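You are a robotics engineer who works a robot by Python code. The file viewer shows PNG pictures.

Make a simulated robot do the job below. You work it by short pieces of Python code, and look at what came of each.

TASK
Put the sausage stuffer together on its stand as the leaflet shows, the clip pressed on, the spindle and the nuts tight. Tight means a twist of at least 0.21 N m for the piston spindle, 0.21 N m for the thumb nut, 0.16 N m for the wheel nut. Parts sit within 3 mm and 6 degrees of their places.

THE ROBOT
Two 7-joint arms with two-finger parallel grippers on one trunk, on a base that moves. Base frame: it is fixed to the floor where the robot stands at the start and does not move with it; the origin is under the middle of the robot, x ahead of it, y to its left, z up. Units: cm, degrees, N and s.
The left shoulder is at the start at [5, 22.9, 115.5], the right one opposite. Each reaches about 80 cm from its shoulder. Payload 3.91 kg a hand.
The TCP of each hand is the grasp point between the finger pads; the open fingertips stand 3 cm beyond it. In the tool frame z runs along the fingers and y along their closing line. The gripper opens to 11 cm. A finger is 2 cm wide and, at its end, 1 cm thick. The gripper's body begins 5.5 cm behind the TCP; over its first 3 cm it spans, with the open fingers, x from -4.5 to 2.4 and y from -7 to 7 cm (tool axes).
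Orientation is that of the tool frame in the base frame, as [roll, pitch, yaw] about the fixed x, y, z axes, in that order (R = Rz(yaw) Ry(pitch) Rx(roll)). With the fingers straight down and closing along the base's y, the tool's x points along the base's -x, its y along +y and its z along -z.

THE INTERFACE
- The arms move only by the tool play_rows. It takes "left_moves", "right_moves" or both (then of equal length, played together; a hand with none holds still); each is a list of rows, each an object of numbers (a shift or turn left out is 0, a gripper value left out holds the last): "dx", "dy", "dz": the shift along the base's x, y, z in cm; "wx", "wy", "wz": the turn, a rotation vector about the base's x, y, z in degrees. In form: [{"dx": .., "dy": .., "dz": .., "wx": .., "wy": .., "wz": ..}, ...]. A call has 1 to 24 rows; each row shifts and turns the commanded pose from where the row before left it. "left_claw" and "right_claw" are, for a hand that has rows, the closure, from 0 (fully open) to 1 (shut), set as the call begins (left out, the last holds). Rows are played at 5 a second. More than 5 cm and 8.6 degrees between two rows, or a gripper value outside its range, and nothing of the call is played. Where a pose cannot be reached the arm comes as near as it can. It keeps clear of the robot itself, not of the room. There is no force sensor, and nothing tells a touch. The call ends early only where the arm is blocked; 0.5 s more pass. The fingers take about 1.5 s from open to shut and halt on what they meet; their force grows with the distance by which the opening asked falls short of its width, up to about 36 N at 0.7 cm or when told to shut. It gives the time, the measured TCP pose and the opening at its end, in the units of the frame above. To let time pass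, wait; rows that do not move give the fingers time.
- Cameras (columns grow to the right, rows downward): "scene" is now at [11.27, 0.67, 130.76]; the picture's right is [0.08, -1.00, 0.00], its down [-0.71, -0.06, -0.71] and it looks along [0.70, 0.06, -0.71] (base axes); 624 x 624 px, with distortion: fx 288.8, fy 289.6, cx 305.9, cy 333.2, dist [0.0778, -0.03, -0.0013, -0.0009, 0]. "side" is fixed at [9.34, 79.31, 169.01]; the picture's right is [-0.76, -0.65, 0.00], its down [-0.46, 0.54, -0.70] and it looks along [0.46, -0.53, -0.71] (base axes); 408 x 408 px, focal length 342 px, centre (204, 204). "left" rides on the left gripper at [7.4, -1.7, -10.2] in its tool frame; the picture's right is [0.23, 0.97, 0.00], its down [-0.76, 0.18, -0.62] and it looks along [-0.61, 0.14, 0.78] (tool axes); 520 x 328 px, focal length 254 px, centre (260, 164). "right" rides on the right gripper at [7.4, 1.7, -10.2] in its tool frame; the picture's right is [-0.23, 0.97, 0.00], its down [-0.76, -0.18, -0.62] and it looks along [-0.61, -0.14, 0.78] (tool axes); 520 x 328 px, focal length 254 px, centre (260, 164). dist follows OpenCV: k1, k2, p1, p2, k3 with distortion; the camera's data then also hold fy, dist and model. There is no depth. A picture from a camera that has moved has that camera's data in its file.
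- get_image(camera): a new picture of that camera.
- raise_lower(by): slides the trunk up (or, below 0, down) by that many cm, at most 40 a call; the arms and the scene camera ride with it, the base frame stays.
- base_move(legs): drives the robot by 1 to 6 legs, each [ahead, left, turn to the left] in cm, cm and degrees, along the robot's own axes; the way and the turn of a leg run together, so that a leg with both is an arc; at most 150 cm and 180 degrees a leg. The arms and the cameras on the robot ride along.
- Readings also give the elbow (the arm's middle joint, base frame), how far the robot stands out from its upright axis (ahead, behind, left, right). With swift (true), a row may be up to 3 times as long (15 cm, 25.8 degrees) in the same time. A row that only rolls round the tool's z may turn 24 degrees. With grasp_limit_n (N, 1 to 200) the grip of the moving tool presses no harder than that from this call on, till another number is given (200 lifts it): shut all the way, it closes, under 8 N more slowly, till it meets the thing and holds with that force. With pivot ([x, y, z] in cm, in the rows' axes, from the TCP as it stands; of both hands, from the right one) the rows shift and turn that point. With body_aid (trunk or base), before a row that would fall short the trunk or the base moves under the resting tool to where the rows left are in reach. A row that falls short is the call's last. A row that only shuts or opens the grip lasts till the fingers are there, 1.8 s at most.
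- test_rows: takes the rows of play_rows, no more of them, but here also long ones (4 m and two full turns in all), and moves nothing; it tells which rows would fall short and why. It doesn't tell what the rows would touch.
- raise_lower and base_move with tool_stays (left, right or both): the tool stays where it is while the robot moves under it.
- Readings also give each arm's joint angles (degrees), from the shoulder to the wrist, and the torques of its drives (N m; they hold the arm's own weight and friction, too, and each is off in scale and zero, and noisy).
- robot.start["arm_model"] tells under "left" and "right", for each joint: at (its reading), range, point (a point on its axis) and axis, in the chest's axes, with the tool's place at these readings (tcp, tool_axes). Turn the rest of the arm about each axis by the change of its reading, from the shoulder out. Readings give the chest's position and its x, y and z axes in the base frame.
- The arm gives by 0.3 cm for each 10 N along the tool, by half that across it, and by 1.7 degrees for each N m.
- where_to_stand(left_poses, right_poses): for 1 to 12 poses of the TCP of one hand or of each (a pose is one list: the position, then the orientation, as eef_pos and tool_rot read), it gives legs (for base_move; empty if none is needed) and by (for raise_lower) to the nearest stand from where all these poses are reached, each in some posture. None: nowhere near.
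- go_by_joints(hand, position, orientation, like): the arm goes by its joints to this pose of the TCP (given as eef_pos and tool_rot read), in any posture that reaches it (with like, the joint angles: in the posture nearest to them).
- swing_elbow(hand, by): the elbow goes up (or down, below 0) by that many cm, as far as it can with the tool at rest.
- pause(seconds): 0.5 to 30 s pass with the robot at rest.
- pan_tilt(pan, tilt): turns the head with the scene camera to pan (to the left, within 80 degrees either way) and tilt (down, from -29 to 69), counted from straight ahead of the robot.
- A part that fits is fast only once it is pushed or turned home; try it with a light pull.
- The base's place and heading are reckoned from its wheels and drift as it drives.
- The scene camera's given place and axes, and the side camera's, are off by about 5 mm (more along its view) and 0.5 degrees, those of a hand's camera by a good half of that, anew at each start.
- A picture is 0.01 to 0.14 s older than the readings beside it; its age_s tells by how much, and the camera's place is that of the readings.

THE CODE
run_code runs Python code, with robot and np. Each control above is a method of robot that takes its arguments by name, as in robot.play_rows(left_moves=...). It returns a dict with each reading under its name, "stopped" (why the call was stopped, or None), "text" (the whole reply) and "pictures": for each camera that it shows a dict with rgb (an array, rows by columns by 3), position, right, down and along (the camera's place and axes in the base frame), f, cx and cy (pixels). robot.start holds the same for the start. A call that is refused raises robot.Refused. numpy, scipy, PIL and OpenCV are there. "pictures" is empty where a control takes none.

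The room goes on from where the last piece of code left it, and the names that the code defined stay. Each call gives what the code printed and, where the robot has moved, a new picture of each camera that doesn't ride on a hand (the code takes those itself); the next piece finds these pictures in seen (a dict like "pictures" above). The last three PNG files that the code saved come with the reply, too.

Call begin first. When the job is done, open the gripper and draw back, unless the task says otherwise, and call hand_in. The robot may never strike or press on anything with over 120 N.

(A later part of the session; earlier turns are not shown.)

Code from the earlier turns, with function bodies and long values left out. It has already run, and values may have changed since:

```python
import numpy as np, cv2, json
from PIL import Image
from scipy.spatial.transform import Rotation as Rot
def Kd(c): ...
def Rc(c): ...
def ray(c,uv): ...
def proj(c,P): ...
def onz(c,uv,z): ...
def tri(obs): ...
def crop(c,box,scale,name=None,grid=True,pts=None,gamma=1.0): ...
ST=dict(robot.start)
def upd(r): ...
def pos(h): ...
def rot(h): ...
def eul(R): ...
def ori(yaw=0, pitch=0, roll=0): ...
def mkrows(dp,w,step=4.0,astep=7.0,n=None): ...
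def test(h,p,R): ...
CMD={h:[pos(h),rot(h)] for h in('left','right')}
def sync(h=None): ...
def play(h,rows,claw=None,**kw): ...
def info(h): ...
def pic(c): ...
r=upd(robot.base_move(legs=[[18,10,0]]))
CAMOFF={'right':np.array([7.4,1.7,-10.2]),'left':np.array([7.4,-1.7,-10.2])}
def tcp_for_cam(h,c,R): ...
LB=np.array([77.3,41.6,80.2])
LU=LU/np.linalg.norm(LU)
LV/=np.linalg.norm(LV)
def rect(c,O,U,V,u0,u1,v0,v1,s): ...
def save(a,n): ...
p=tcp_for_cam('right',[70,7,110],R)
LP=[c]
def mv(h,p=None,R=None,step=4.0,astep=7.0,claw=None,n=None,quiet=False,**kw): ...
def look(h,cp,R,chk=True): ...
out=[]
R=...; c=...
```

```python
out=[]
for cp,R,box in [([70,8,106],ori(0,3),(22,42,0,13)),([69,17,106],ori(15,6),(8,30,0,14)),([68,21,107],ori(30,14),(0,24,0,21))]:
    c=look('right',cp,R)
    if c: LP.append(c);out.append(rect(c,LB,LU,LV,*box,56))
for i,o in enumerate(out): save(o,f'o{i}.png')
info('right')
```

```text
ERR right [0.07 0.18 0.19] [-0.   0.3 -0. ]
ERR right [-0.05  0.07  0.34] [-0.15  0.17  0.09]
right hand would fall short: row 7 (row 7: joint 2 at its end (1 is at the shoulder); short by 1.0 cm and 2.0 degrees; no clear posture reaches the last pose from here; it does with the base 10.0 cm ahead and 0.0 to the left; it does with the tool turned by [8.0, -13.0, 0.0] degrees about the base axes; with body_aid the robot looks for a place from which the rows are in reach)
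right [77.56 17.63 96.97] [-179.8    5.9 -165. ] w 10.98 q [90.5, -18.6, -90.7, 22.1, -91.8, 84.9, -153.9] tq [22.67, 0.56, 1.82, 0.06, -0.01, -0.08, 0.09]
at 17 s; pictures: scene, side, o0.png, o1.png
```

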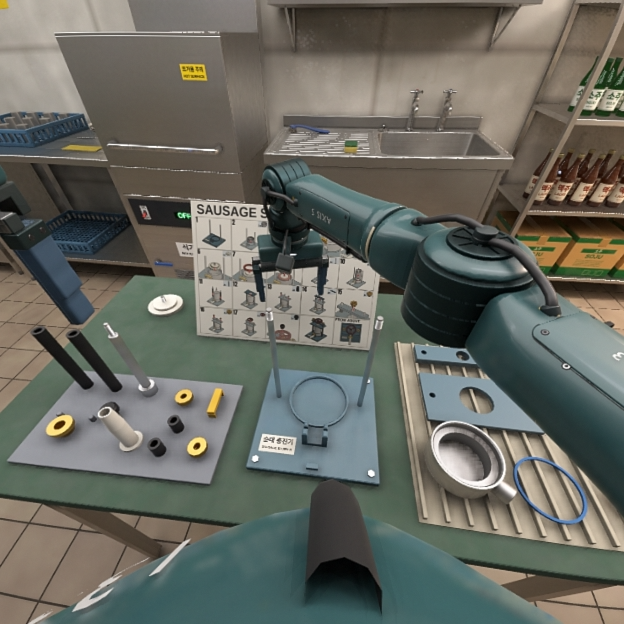

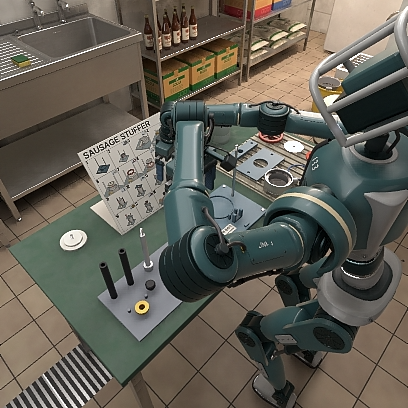

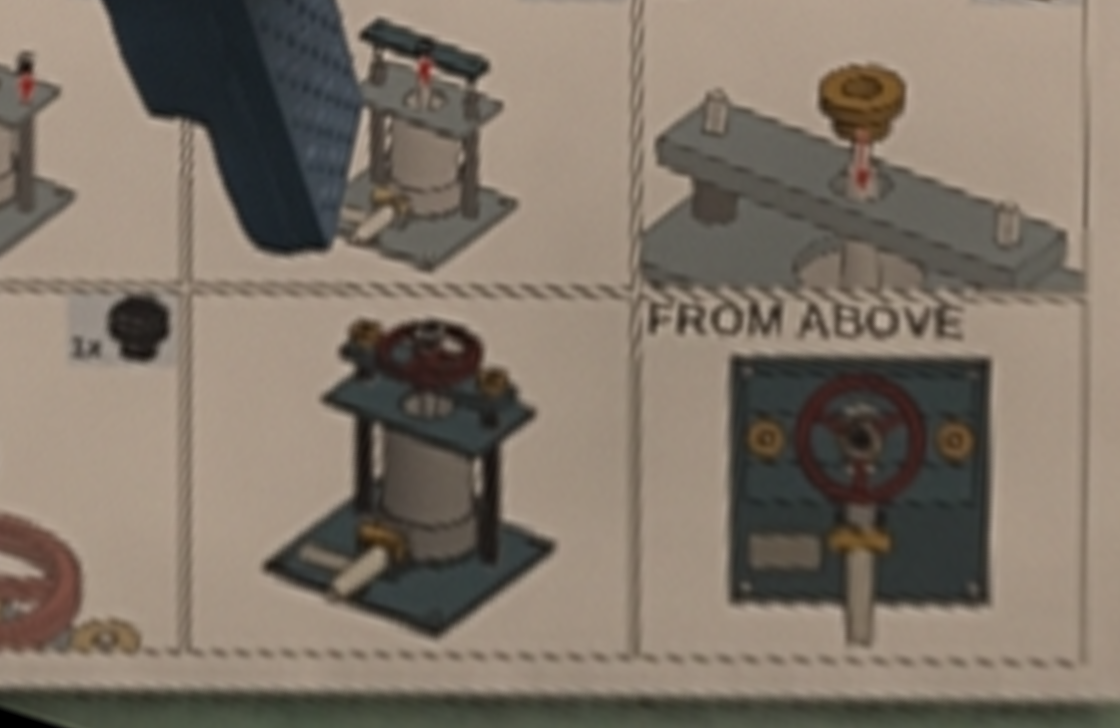

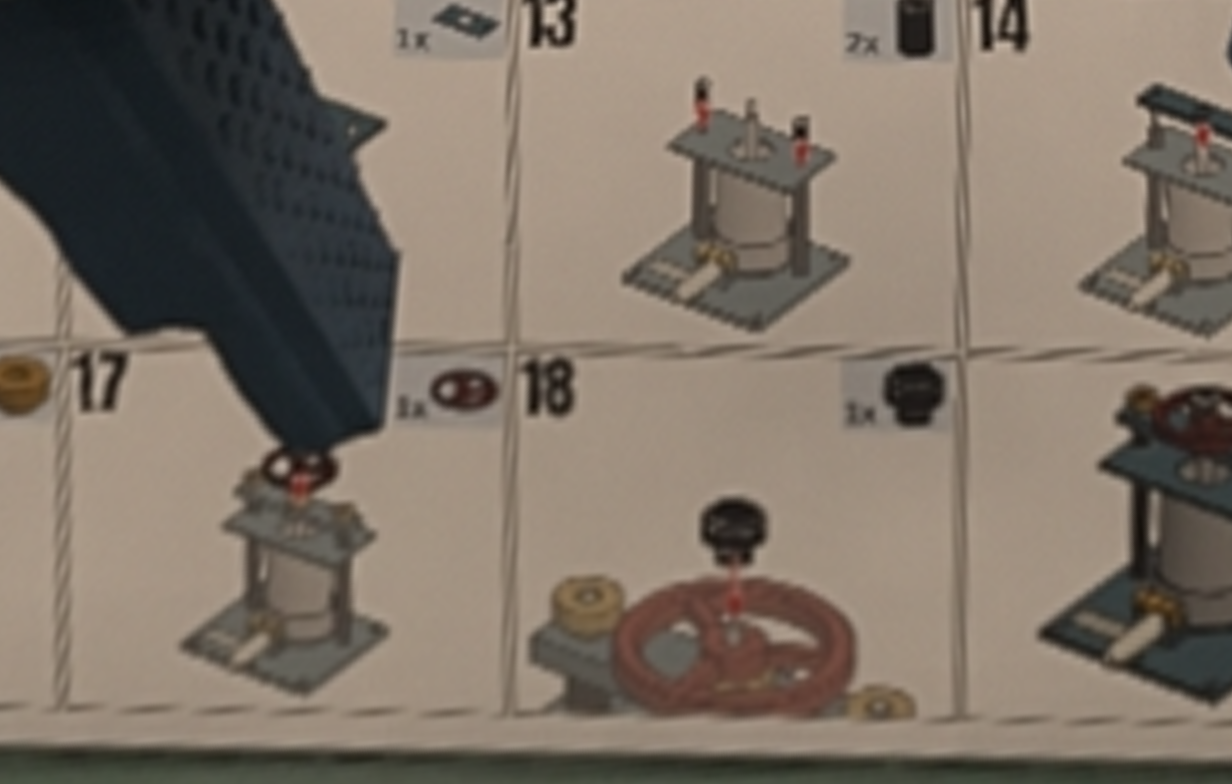

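```python
mv('right',[74,10,108],ori(10,10));mv('right',[68,-5,116],ori(0,10));mv('right',[48,-18,114],ori())
sync('left')
mv('left',[70,35,116],ori(0,20))
out=[]
for cp,R,box in [([72,32,112],ori(0,30),(0,20,13,28)),([71,33,109],ori(0,15),(0,20,6,21)),([70,33,105],ori(0,3),(0,20,0,14))]:
    c=look('left',cp,R)
    if c: LP.append(c);out.append(rect(c,LB,LU,LV,*box,50))
for i,o in enumerate(out): save(o,f'o{i}.png')
info('left')
```

```text
ERR right [ 0.01 -0.23  0.36] [-0.33  0.14  0.25]
ERR right [ 0.52  0.04 -0.14] [-0.1 -0.3  0.3]
ERR left [-0.05  0.28  0.07] [0.09 0.1  0.05]
left hand would fall short: row 1, 3, 6, 8 (row 1: joint 1, 2 at its end (1 is at the shoulder); short by 0.7 cm and 2.0 degrees; another posture of the arm reaches the last pose; with body_aid the robot looks for a place from which the rows are in reach)
left hand would fall short: row 1, 2, 3, 4, 5, 6, 7, 8 (row 1: joint 1, 2 at its end (1 is at the shoulder); short by 0.8 cm and 2.0 degrees; another posture of the arm reaches the last pose; with body_aid the robot looks for a place from which the rows are in reach)
left [ 83.46  33.99 106.95] [179.9  29.9 180. ] w 11.02 q [-66.3, 146.9, 63.1, 72.1, -85.4, 59.6, -141.3] tq [16.54, 1.21, 5.94, -2.36, -0.25, -0.43, -0.03]
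at 25 s; pictures: scene, side, o0.png
```

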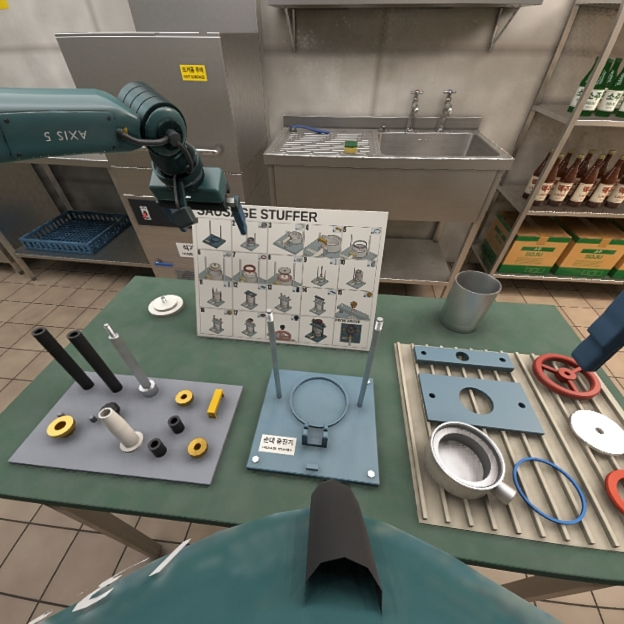

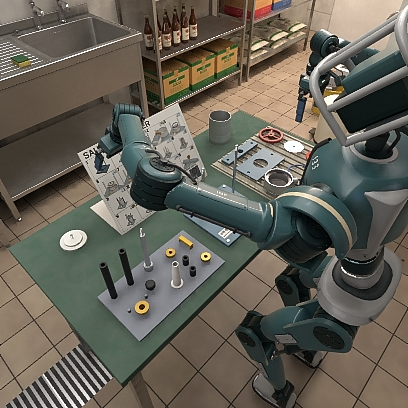

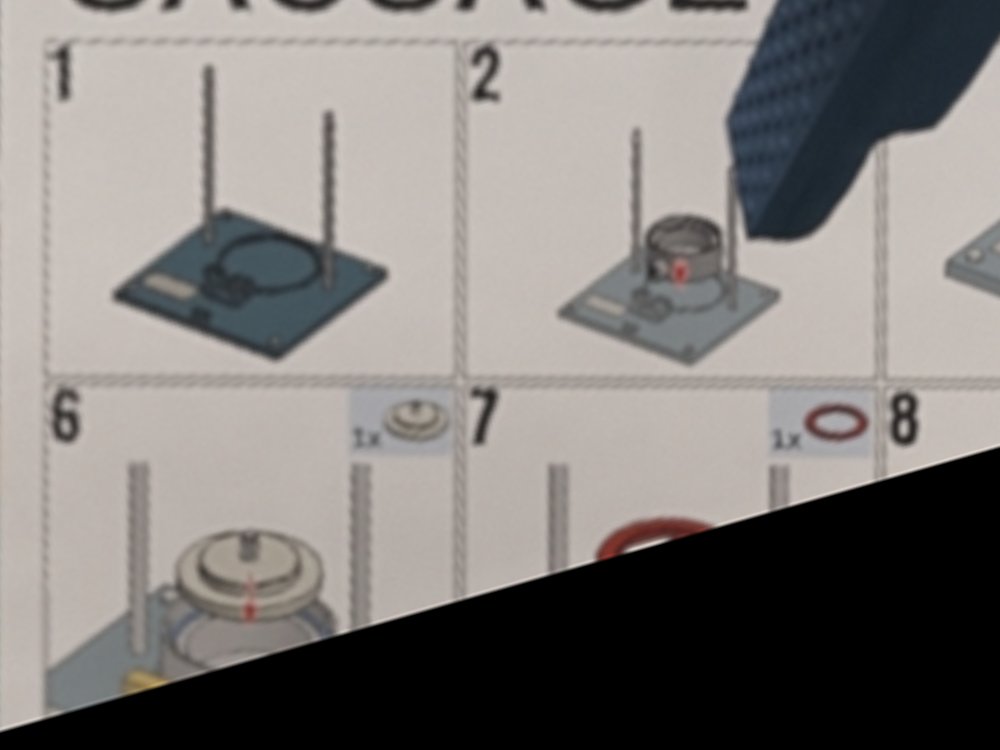

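```python
AM=robot.start['arm_model']
def fk(h,q,chest=None,allp=False):
    m=AM[h];Rr=np.eye(3);t=np.zeros(3);pts=[]
    for i in range(7):
        a=np.array(m['axis'][i]);a=a/np.linalg.norm(a);p=np.array(m['point'][i])
        pts.append(Rr@p+t)
        Ri=Rot.from_rotvec(a*np.radians(q[i]-m['at'][i])).as_matrix()
        t=t+Rr@(p-Ri@p);Rr=Rr@Ri
    P=Rr@np.array(m['tcp'])+t;T=Rr@np.array(m['tool_axes']).T
    C=np.array(ST['chest axes']).T;c=np.array(ST['chest position']) if chest is None else chest
    if allp: return C@P+c,Rot.from_matrix(C@T),np.array(pts)@C.T+c
    return C@P+c,Rot.from_matrix(C@T)
for h in('left','right'):
    P,T,pts=fk(h,ST[h+'_joint angles'],allp=True);print(P,pos(h),(T*rot(h).inv()).as_rotvec(degrees=True),pts[3],ST[h+'_elbow'])
from scipy.optimize import least_squares
def iks(h,p,R,n=40,seed=0):
    rg=np.array(AM[h]['range']);rs=np.random.RandomState(seed);out=[]
    for k in range(n):
        q0=rg[:,0]+(rg[:,1]-rg[:,0])*(.1+.8*rs.rand(7))
        def f(q):
            P,T=fk(h,q);return np.r_[P-p,(T*R.inv()).as_rotvec()*20]
        s=least_squares(f,q0,bounds=(rg[:,0],rg[:,1]),max_nfev=60)
        if s.cost<1e-3: out.append(s.x)
    return out
for q in sorted(iks('left',np.array([60,30,112]),ori(),25),key=lambda q:q[0]):
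    print(np.round(q),fk('left',q,allp=True)[2][3])
```

```text
[ 83.27  33.88 106.81] [ 83.46  33.99 106.95] [ 0.01  0.02 -0.01] [ 47.65  48.5  125.64] [47.59, 48.43, 125.61]
[ 48.34 -17.96 113.74] [ 48.57 -17.95 113.85] [ 0.05  0.03 -0.2 ] [ 33.89 -41.47 120.9 ] [33.93, -41.17, 120.98]
[-59. 134.  79. 105. 113. -96.  57.] [ 42.4   54.05 127.07]
[-31. 147.  40. 105. 134. -74.  43.] [ 37.57  48.81 137.81]
[  95.   44.  -67.  105.  -79.  114. -117.] [ 45.93  53.38 118.35]
[  95.   44.  -68.  105.  -79.  114. -117.] [ 45.86  53.44 118.49]
[  95.   44.  -68.  105.  -79.  114. -117.] [ 45.85  53.44 118.57]
[  95.   44.  -68.  105.  101. -114.   63.] [ 45.84  53.45 118.61]
[  96.   45.  -68.  105.  -79.  114. -117.] [ 45.81  53.47 118.67]
[  98.   45.  -71.  105.  102. -112.   63.] [ 45.49  53.68 119.49]
[ 101.   46.  -75.  105.  104. -109.   62.] [ 45.08  53.91 120.54]
[ 103.   46.  -79.  105.  105. -108.   62.] [ 44.75  54.05 121.36]
[ 107.   47.  -83.  105.  107. -105.   61.] [ 44.29  54.18 122.52]
[ 123.   46. -104.  105.  -65.   95. -123.] [ 42.08  53.93 127.81]
[ 134.   43. -118.  105.  121.  -87.   53.] [ 40.41  52.82 131.62]
at 25 s; pictures: none, as the robot has not moved
```

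```python
print(test('left',[62,40,116],ori(0,15)))
mv('left',[76,35,113],ori(0,28));mv('left',[60,40,116],ori(0,10))
r=upd(robot.raise_lower(by=6));sync();info('left');info('right')
r=upd(robot.go_by_joints(hand='left',position=[56,42,120],orientation=eul(ori()),like=[115,55,-90,110,-65,100,-120]));print(r['text']);sync()
```

```text
every row is in reach
ERR left [0.12 0.24 0.13] [-0.  -0.1 -0. ]
ERR left [0.09 0.09 0.32] [-0.2  -0.3  -0.14]
left [ 60.02  40.14 122.22] [-179.9   10.1  179.9] w 11.02 q [-40.4, 120.0, 65.1, 106.2, -69.0, 94.4, -137.6] tq [9.91, 6.04, 5.96, -2.7, -0.05, -0.05, -0.11]
right [ 48.38 -18.01 119.69] [-179.8    0.  -179.6] w 10.98 q [115.9, 70.8, -80.2, 126.1, -61.4, 111.7, -118.3] tq [10.2, -4.28, 3.28, -3.4, 0.16, 0.18, 0.05]
t: 34.6
left_eef_pos: [56.12, 42.02, 120.11]
left_tool_rot: [-179.9, -0.1, -179.8]
left_width: 11.02
left_joint angles: [122.4, 66.4, -95.7, 108.8, -69.3, 108.4, -135.0]
left_joint torques: [8.86, -4.29, 5.68, -1.86, 0.03, -0.08, -0.08]
left_elbow: [34.7, 60.44, 128.79]
right_eef_pos: [48.34, -18.02, 119.73]
right_tool_rot: [-179.8, 0.0, -179.6]
right_width: 10.98
right_joint angles: [115.5, 70.9, -80.0, 126.3, -61.6, 111.6, -118.3]
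right_joint torques: [10.29, -4.38, 3.13, -3.39, 0.13, 0.18, 0.07]
right_elbow: [33.77, -41.31, 126.8]
trunk travel left (down, up): [-43.6, 6.7]
robot x, y, heading: [17.71, 9.99, 0.4]
stands out: [43.2, 29.5, 56.9, 57.9]
chest position: [17.87, 10.09, 121.42]
chest axes: [[1.0, 0.0054, 0.0001], [-0.0054, 1.0, 0.0], [-0.0001, 0.0, 1.0]]
head pan, tilt: [4.6, 45.1]
at 35 s; pictures: scene, side
```

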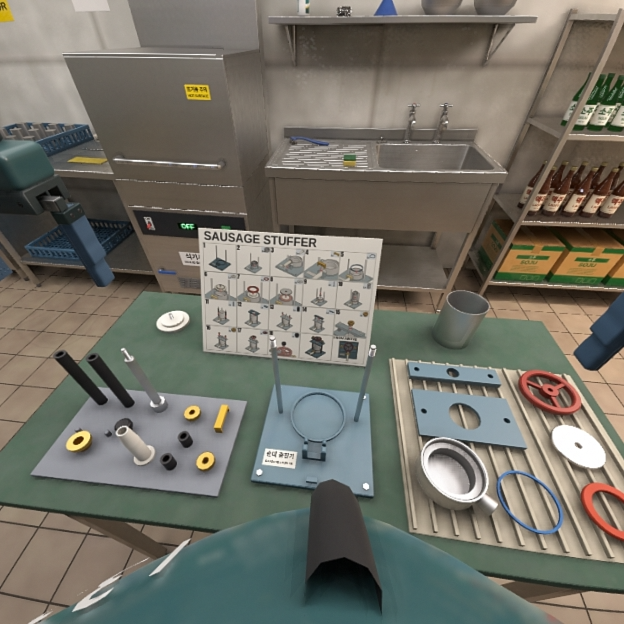

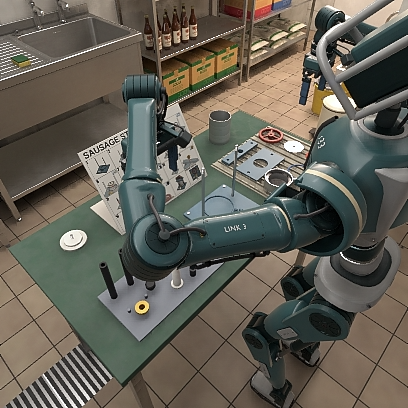

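```python
mv('left',[74,35,112],ori(0,15))
out=[]
for cp,R,box in [([71,33,109],ori(0,15),(0,20,6,21)),([70,33,105],ori(0,3),(0,20,0,14))]:
    c=look('left',cp,R)
    if c: LP.append(c);out.append(rect(c,LB,LU,LV,*box,50))
for i,o in enumerate(out): save(o,f'o{i}.png')
info('left')
```

```text
ERR left [-0.21  0.15 -0.2 ] [ 0.48 -0.2  -0.17]
ERR left [-0.17 -0.09 -0.17] [ 0.39 -0.2  -0.2 ]
left [77.98 34.68 95.1 ] [179.9   2.9 179.7] w 11.02 q [88.2, 30.4, -102.3, 60.3, -86.3, 75.2, -150.7] tq [17.2, 0.55, 5.61, -0.31, -0.06, -0.12, -0.03]
at 40 s; pictures: scene, side, o0.png, o1.png
```

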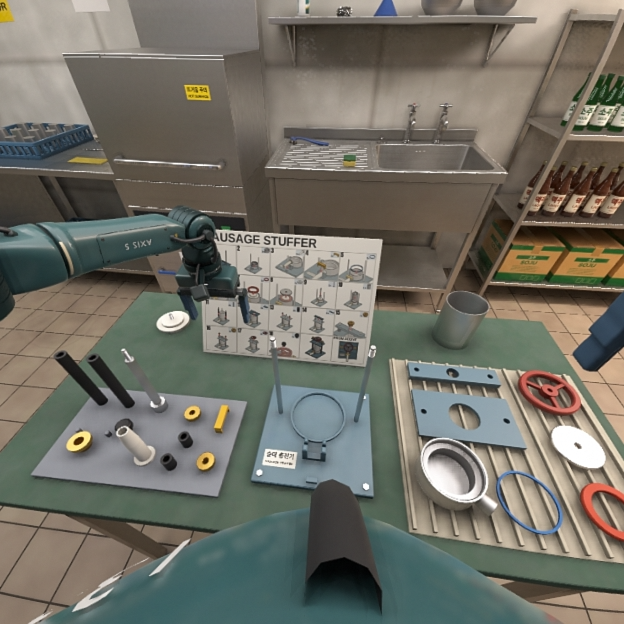

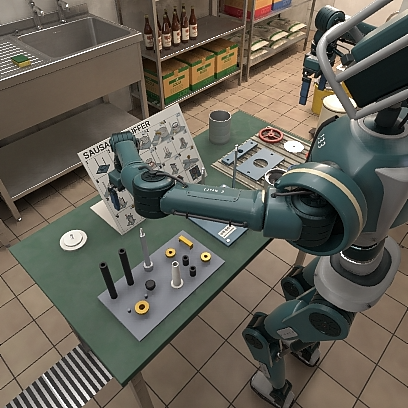

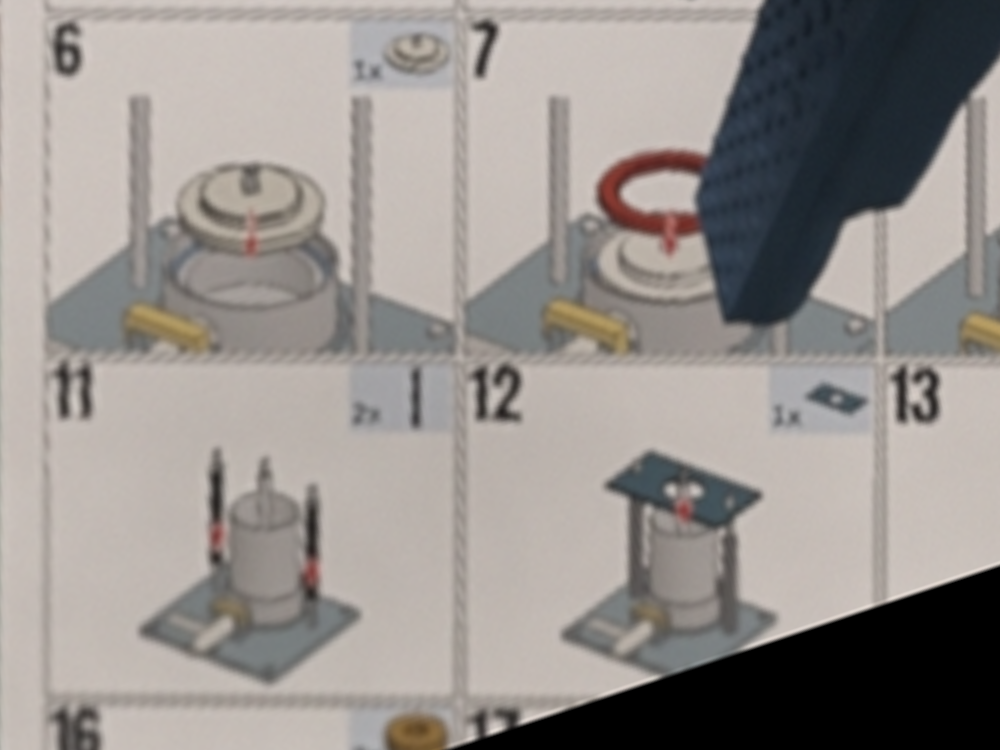

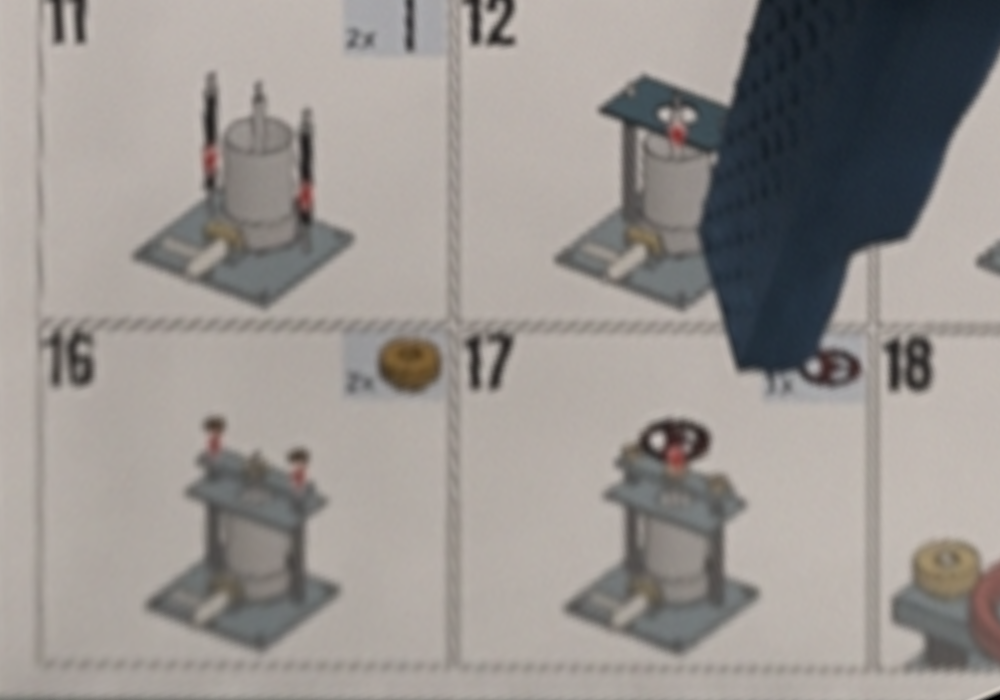

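```python
mv('left',[76,35,108],ori(0,5))
V={}
def view(h,p,R,key=None,chk=True):
    if chk:
        t=test(h,p,R)
        if 'every row' not in t: print(t); return None
    mv(h,p,R,quiet=True); upd(robot.pause(seconds=.5)); c=pic(h)
    if key: V[key]=c
    return c
c=view('left',[58,45,106],ori(0,0),'m1');crop(c,(0,0,520,220),2.5,'a.png')
c=view('left',[53,33,102],ori(0,0),'m2');crop(c,(0,0,520,220),2.5,'b.png')
info('left')
```

```text
left [ 53.11  33.12 102.02] [179.9   0.2 179.7] w 11.02 q [101.2, 61.5, -104.4, 128.3, -88.7, 83.2, -114.5] tq [9.77, -0.18, 5.82, -0.21, -0.01, -0.04, -0.08]
at 45 s; pictures: scene, side, a.png, b.png
```

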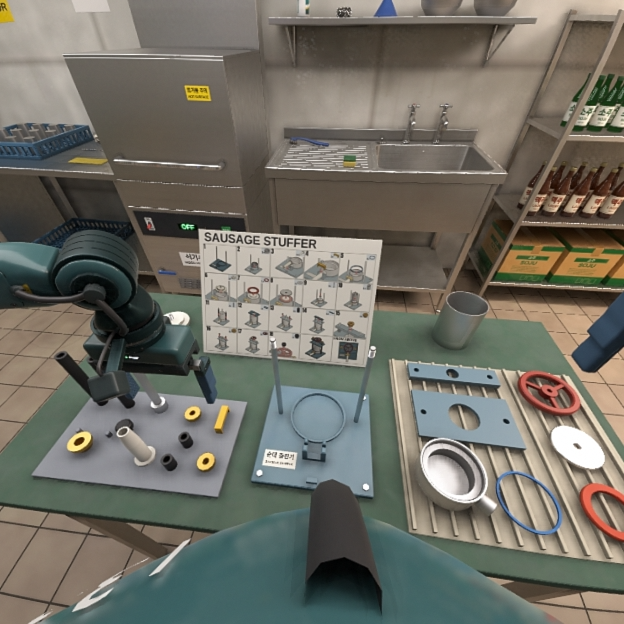

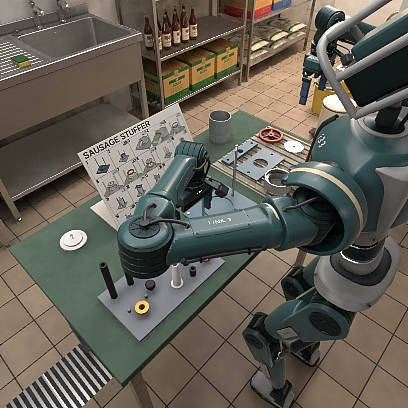

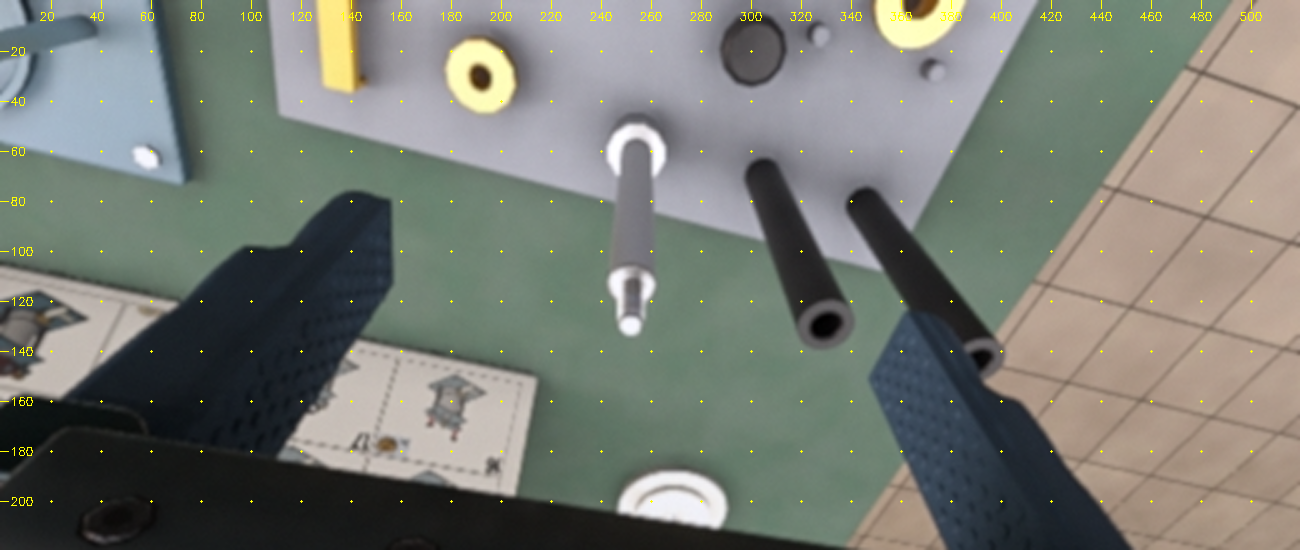

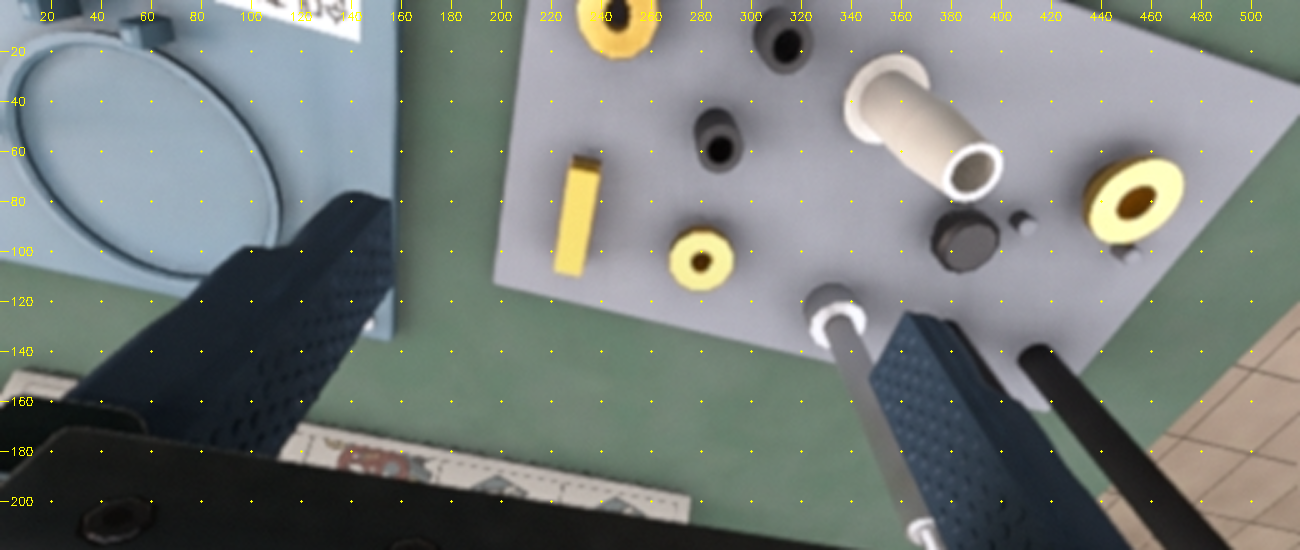

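```python
c=view('left',[48,42,106],ori(0,0),'m3')
mv('left',[46,44,112],ori())
mv('right',[48,-5,112],ori())
c=view('right',[48,10,104],ori(0,0),'s1');crop(c,(0,0,520,220),2.5,'a.png')
c=view('right',[48,10,92],ori(0,0),'s2');crop(c,(0,0,520,220),2.5,'b.png')
info('right')
```

```text
ERR right [-0.25  0.23  0.04] [-0.2  0.2 -0.3]
right [48.06 10.15 92.07] [179.9   0.  179.8] w 10.98 q [87.3, 13.8, -108.4, 116.5, -101.1, 74.1, -74.8] tq [16.35, 0.47, 4.09, 1.04, 0.07, 0.05, 0.01]
at 52 s; pictures: scene, side, a.png, b.png
```

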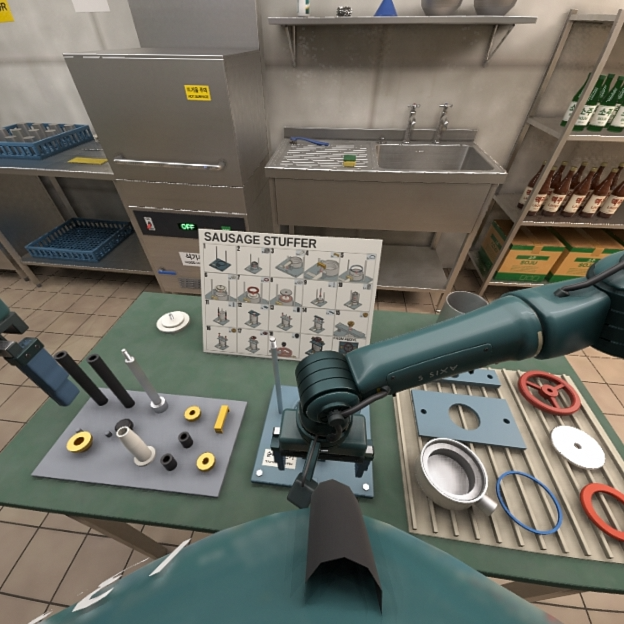

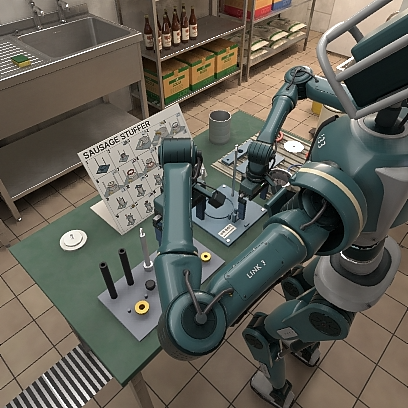

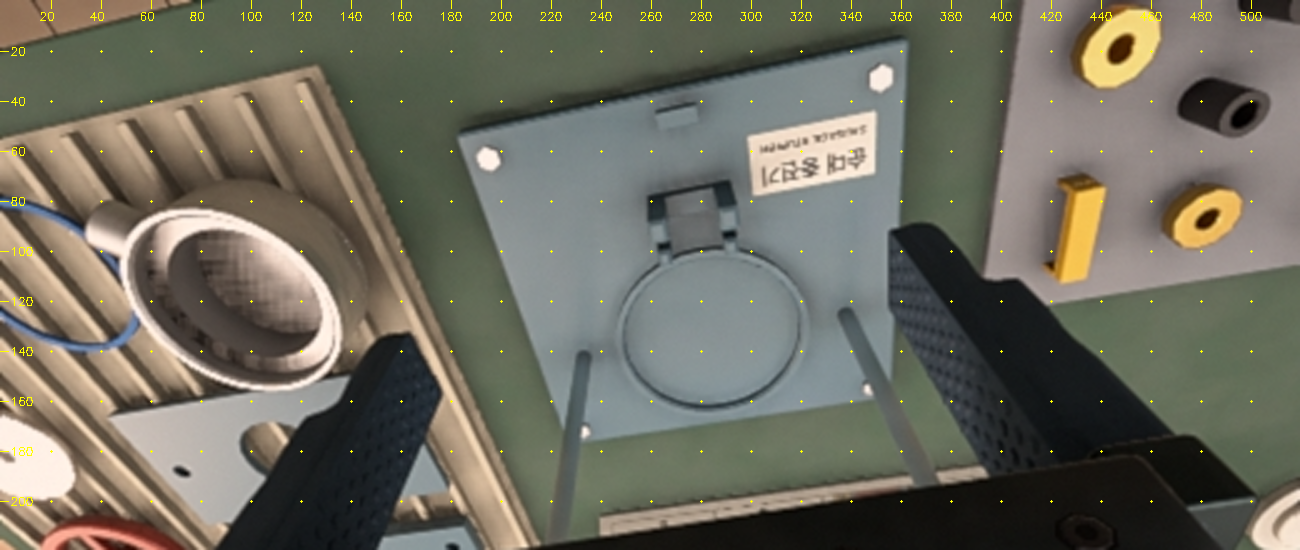

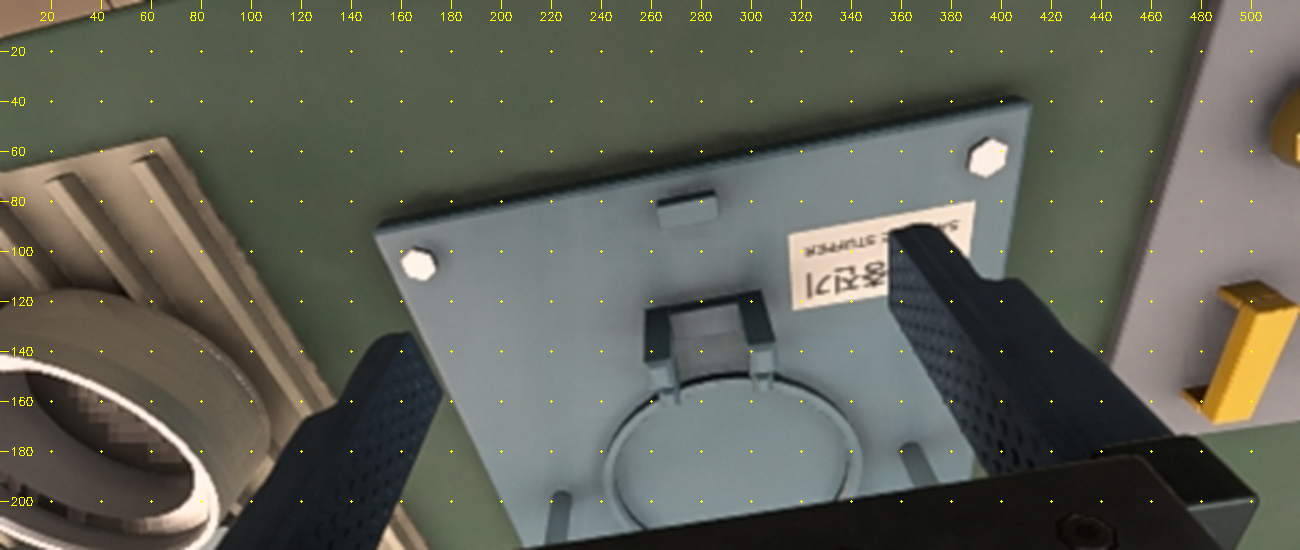

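```python
def goyaw(h,p,y0,y1,pitch=0):
    n=int(np.ceil(abs(y1-y0)/60)) or 1
    p0=CMD[h][0].copy()
    for i in range(1,n+1):
        mv(h,p0+(np.array(p)-p0)*i/n,ori(y0+(y1-y0)*i/n,pitch),quiet=True)
view('right',[49,8,95],ori(25,0),'s3')
view('right',[47,13,95],ori(-30,0),'s4')
view('right',[48,10,97],ori(0,-15),'s5')
view('right',[47,10,109],ori(0,0))
y0=0
for i,(y,p) in enumerate([(40,[51,4,108.5]),(0,[52,9,108.5]),(-45,[51,15,108.5]),(-90,[56,18,108.5]),(-135,[62,17,108.5]),(-180,[64,12,108.5]),(-225,[63,6,108.5]),(-260,[59,4,108.5])]):
    goyaw('right',p,y0,y);y0=y
    upd(robot.pause(seconds=.5));V[f'sy{i}']=pic('right');info('right')
goyaw('right',[52,4,109],y0,0)
ims=[V[k]['rgb'][:210] for k in ['s3','s4','s5']+[f'sy{i}' for i in range(8)]+['s1']]
save(np.vstack([np.hstack(ims[i:i+3]) for i in range(0,12,3)]),'a.png')
```

```text
right [ 51.22   4.   108.54] [ 179.8   -0.3 -140.2] w 10.98 q [99.1, 29.1, -87.0, 121.2, -79.1, 92.2, -127.0] tq [16.19, -0.4, 3.84, -1.29, 0.08, 0.03, 0.1]
right [ 51.95   8.99 108.71] [179.6   0.1 179.8] w 10.98 q [101.3, 19.6, -89.8, 113.7, -78.7, 89.1, -85.4] tq [16.13, 1.08, 4.17, -1.43, 0.06, 0.04, 0.01]
right [ 50.98  15.11 108.74] [179.8  -0.2 134.7] w 10.98 q [104.4, 7.9, -92.3, 105.8, -76.3, 85.5, -37.3] tq [15.95, 2.05, 4.31, -1.59, 0.0, 0.0, -0.02]
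right [ 56.08  17.88 108.69] [179.9   0.   89.8] w 10.98 q [106.7, 2.3, -96.6, 91.3, -73.4, 83.8, -2.4] tq [17.59, 2.78, 4.13, -2.03, -0.04, 0.03, 0.02]
right [ 62.13  17.01 108.59] [180.   -0.4  44.9] w 10.98 q [107.3, 1.6, -100.9, 79.8, -71.3, 83.0, 30.9] tq [19.45, 2.74, 4.31, -2.43, 0.02, 0.07, 0.02]
right [ 64.15  12.01 108.62] [179.8   0.   -0.3] w 10.98 q [111.2, 8.0, -106.9, 82.7, -67.2, 80.0, 70.2] tq [19.36, 1.64, 3.9, -2.89, 0.01, 0.11, -0.01]
right [ 63.06   5.92 108.68] [179.8   0.1 -45. ] w 10.98 q [116.5, 17.8, -112.8, 93.3, -64.7, 76.0, 112.6] tq [18.2, 0.51, 3.92, -3.18, 0.0, 0.06, 0.0]
right [ 59.05   4.09 108.62] [-179.9    0.1  -80.2] w 10.98 q [123.6, 21.4, -118.5, 105.2, -62.1, 69.4, 151.3] tq [16.88, 0.15, 3.85, -3.39, 0.03, 0.12, -0.01]
at 87 s; pictures: scene, side, a.png
```

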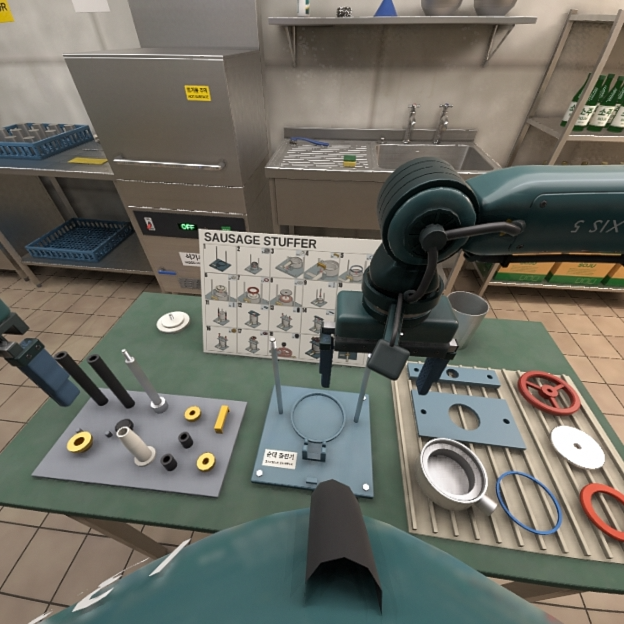

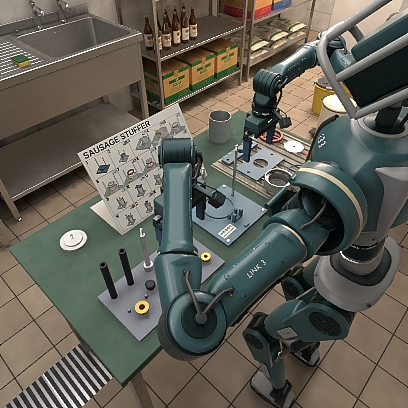

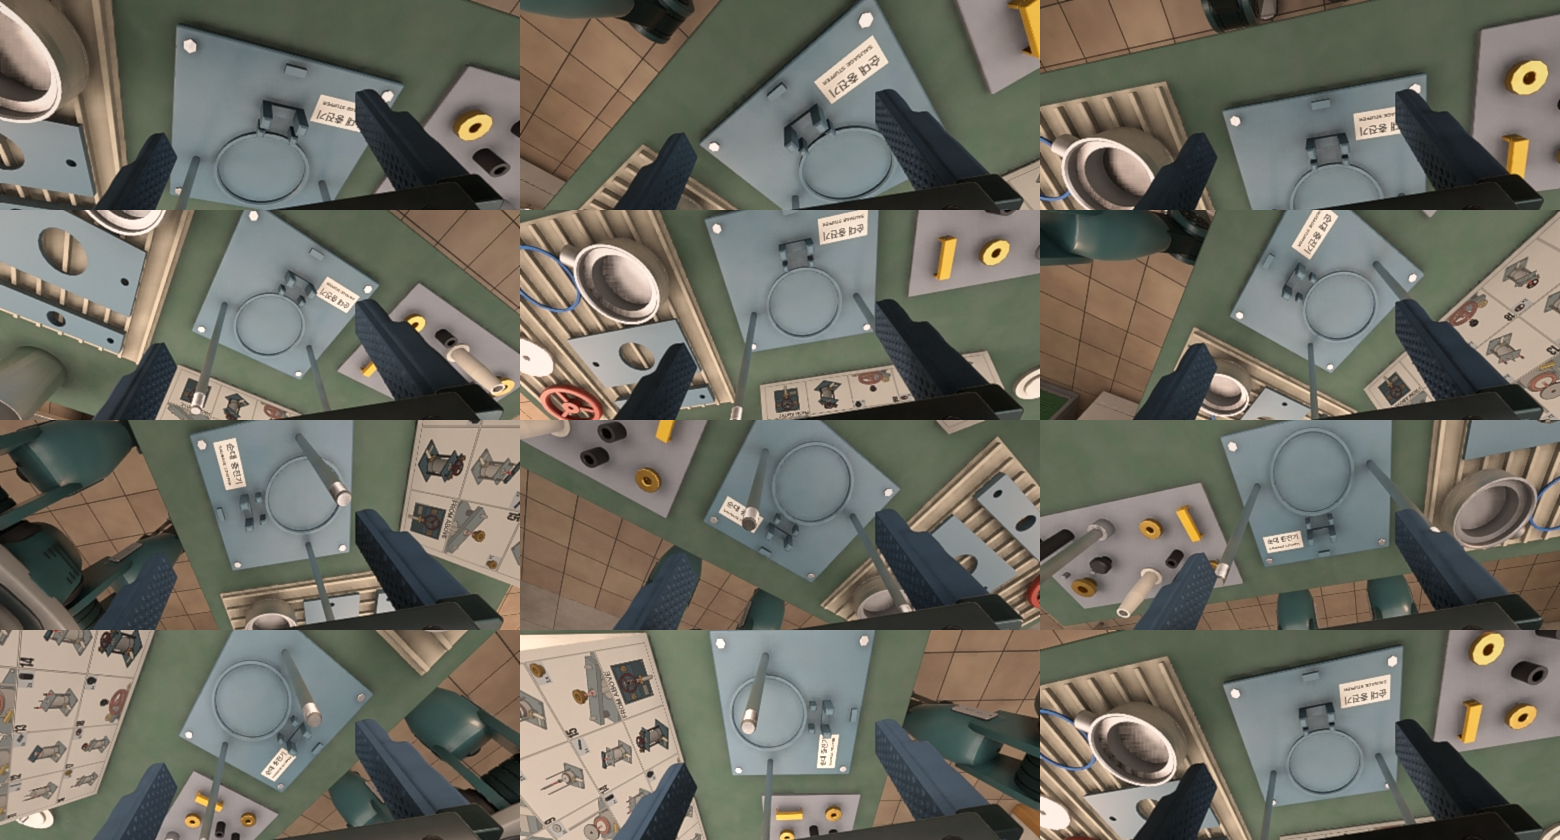

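```python
SCR=np.array([[48.7,21.1,81.2],[48.15,1.9,81.2],[66.1,1.25,81.2],[66.7,20.5,81.2]])
CAL={'left':np.zeros(6),'right':np.zeros(6),'scene':np.zeros(6),'side':np.zeros(6)}
def corr(c,x=None):
    x=CAL[c['name']] if x is None else x
    c0=c.get('raw',c)
    M=Rc(c0);d=dict(c0);d['raw']=c0
    d['position']=np.array(c0['position'])+M.T@x[:3]
    M2=Rot.from_rotvec(np.radians(x[3:6])).as_matrix()@M
    d['right'],d['down'],d['along']=M2
    return d
def blob(c,P,rad=0.5,search=1.0):
    uv=proj(c,P);z=(P-c['position'])@np.array(c['along']);s=c['f']/z
    r=int(np.ceil((rad*1.6+search)*s))
    x0,y0=int(round(uv[0]))-r,int(round(uv[1]))-r
    H,W=c['rgb'].shape[:2]
    if not(3<uv[0]<W-3 and 3<uv[1]<H-3): return None
    xa,ya=max(x0,0),max(y0,0)
    a=c['rgb'][ya:y0+2*r+1,xa:x0+2*r+1].astype(float)[...,0]
    bg=np.median(a);mx=a.max()
    if mx-bg<45 or bg<50: return None
    U=4;au=cv2.resize(a,None,fx=U,fy=U,interpolation=cv2.INTER_CUBIC)
    m=(au>(bg+mx)/2).astype(np.uint8)
    n,lab,st,cen=cv2.connectedComponentsWithStats(m)
    best=None
    for i in range(1,n):
        p=(cen[i]+.5)/U-.5+[xa,ya];area=st[i,4]/U/U/(s*s)
        if st[i,0]==0 or st[i,1]==0 or st[i,0]+st[i,2]==m.shape[1] or st[i,1]+st[i,3]==m.shape[0]: continue
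        d=np.linalg.norm(p-uv)/s
        if d<search and .25<area<1.3 and(best is None or d<best[1]): best=(p,d,area)
    return best
keys=['s1','s2','s3','s4','s5']+[f'sy{i}' for i in range(8)]
obs=[]
for k in keys:
    for j in range(4):
        b=blob(V[k],SCR[j],search=1.3)
        if b: obs.append((k,j,b[0]));print(k,j,b[0],round(b[1],2),round(b[2],2),end=' | ')
    print()
def fitcal(obs,name,fixP=None):
    def f(x):
        P=x[6:].reshape(-1,3) if fixP is None else fixP
        cs={k:corr(V[k],x[:6]) for k in set(o[0] for o in obs)}
        return np.r_[np.concatenate([proj(cs[k],P[j])-uv for k,j,uv in obs]),x[:3]/.3*.5,x[3:6]/.3*.5]
    s=least_squares(f,np.r_[np.zeros(6),SCR.ravel()] if fixP is None else np.zeros(6),loss='soft_l1',f_scale=.7)
    return s
s=fitcal(obs,'right');print(s.x[:6]);print(s.x[6:].reshape(4,3));res=s.fun[:-6].reshape(-1,2);print(res.std(0))
for o,r in zip(obs,res):print(o[0],o[1],r,end=' | ')
```

```text
s1 0 [352.13  30.93] 0.76 1.1 | s1 1 [194.82  63.27] 0.6 0.99 | s1 2 [233.66 172.44] 0.87 0.27 | s1 3 [346.59 155.63] 1.25 0.27 | 
s2 0 [395.04  62.95] 0.79 1.02 | s2 1 [166.8 105.8] 0.64 0.91 | 
s3 0 [387.36  95.88] 0.64 0.91 | s3 1 [189.44  45.77] 0.44 0.99 | s3 2 [177.72 190.69] 0.84 0.47 | 
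s4 0 [345.57  19.72] 0.7 1.05 | s4 1 [193.6  146.81] 0.62 0.84 | 
s5 0 [375.73  87.71] 0.38 0.7 | s5 1 [194.73 120.65] 0.43 0.89 | 
sy0 0 [367.6   79.06] 0.56 1.03 | sy0 1 [253.14   5.38] 0.32 1.04 | sy0 2 [200.88 119.12] 0.7 0.84 | sy0 3 [297.98 163.62] 0.84 0.74 | 
sy1 1 [196.38  18.3 ] 0.39 1.0 | sy1 2 [233.48 136.5 ] 0.67 0.56 | sy1 3 [346.36 116.93] 0.83 0.91 | 
sy2 1 [199.05 105.08] 0.57 0.93 | sy2 2 [289.65 156.71] 0.78 0.79 | sy2 3 [372.22  67.66] 0.91 0.93 | 
sy3 0 [201.34  24.52] 0.33 1.01 | sy3 1 [237.24 144.61] 0.46 0.76 | sy3 2 [342.12 127.75] 0.6 0.87 | 
sy4 1 [290.94 154.87] 0.36 0.38 | sy4 2 [368.14  72.07] 0.59 0.91 | 
sy5 1 [341.32 120.26] 0.11 0.3 | sy5 3 [191.95  26.2 ] 0.57 1.07 | 
sy6 3 [188.31 104.57] 0.71 0.9 | 
sy7 0 [322.53 138.68] 0.58 0.74 | sy7 1 [343.59  10.33] 0.24 1.02 | sy7 2 [200.01  13.06] 0.58 1.12 | sy7 3 [218.06 140.12] 0.8 0.86 | 
[ 0.07  0.14 -0.46  0.17 -0.08 -0.04]
[[49.04 20.91 82.43]
 [48.32  1.83 82.29]
 [66.44  1.1  82.36]
 [67.23 20.19 82.43]]
[0.73 0.61]
s1 0 [ 0.15 -0.68] | s1 1 [ 0.48 -0.5 ] | s1 2 [-1.15 -0.73] | s1 3 [ 2.01 -1.  ] | s2 0 [ 0.7  -0.51] | s2 1 [ 0.22 -0.39] | s3 0 [-1.63  0.49] | s3 1 [-1.08  0.56] | s3 2 [0.68 0.64] | s4 0 [ 0.55 -0.17] | s4 1 [ 0.55 -0.18] | s5 0 [-0.91  0.77] | s5 1 [-0.34 -0.16] | sy0 0 [-0.13  0.36] | sy0 1 [-0.18  0.73] | sy0 2 [-0.05  0.48] | sy0 3 [-0.31  0.54] | sy1 1 [-0.25  0.41] | sy1 2 [-0.93  0.26] | sy1 3 [-0.14  0.79] | sy2 1 [ 0.18 -0.62] | sy2 2 [ 0.42 -0.6 ] | sy2 3 [ 0.53 -0.26] | sy3 0 [-0.3   0.45] | sy3 1 [ 0.07 -0.38] | sy3 2 [ 0.19 -0.32] | sy4 1 [-1.49  0.95] | sy4 2 [-1.09  0.61] | sy5 1 [0.49 1.72] | sy5 3 [0.88 0.34] | sy6 3 [ 0.25 -0.21] | sy7 0 [ 0.55 -0.5 ] | sy7 1 [ 0.07 -0.63] | sy7 2 [-0.35 -0.51] | sy7 3 [-0.27 -0.35] |
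at 87 s; pictures: none, as the robot has not moved
```

```python
CAL['right']=s.x[:6].copy()
def grip(h,w,lim=None,n=1):
    kw={} if lim is None else {'grasp_limit_n':lim}
    r=play(h,[{'dx':0}]*n,claw=float(np.clip(1-w/11,0,1)),**kw)
    return ST[h+'_width']
def toolpts(c,P): return c['tcp']+c['R'].apply(P)
mv('right',[50,-5,106],ori(0,0))
ims=[]
for w in(11,4,0):
    print(grip('right',w));upd(robot.pause(seconds=.5));c=pic('right');V[f'f{w}']=c;w=ST['right_width']
    cc=corr(c)
    P=[[x,sg*(w/2+y),z] for sg in(-1,1) for x in(-1,1) for y in(0,1) for z in(3,)]+[[x,sg*w/2,z] for sg in(-1,1) for x in(-1,1) for z in(2,1,0,-1,-2,-3)]
    ims.append(crop(cc,(110,70,430,200),4,pts=proj(cc,toolpts(c,P)),gamma=.6))
save(np.vstack(ims),'a.png')
```

```text
10.98
4.01
0.0
at 92 s; pictures: scene, side, a.png
```

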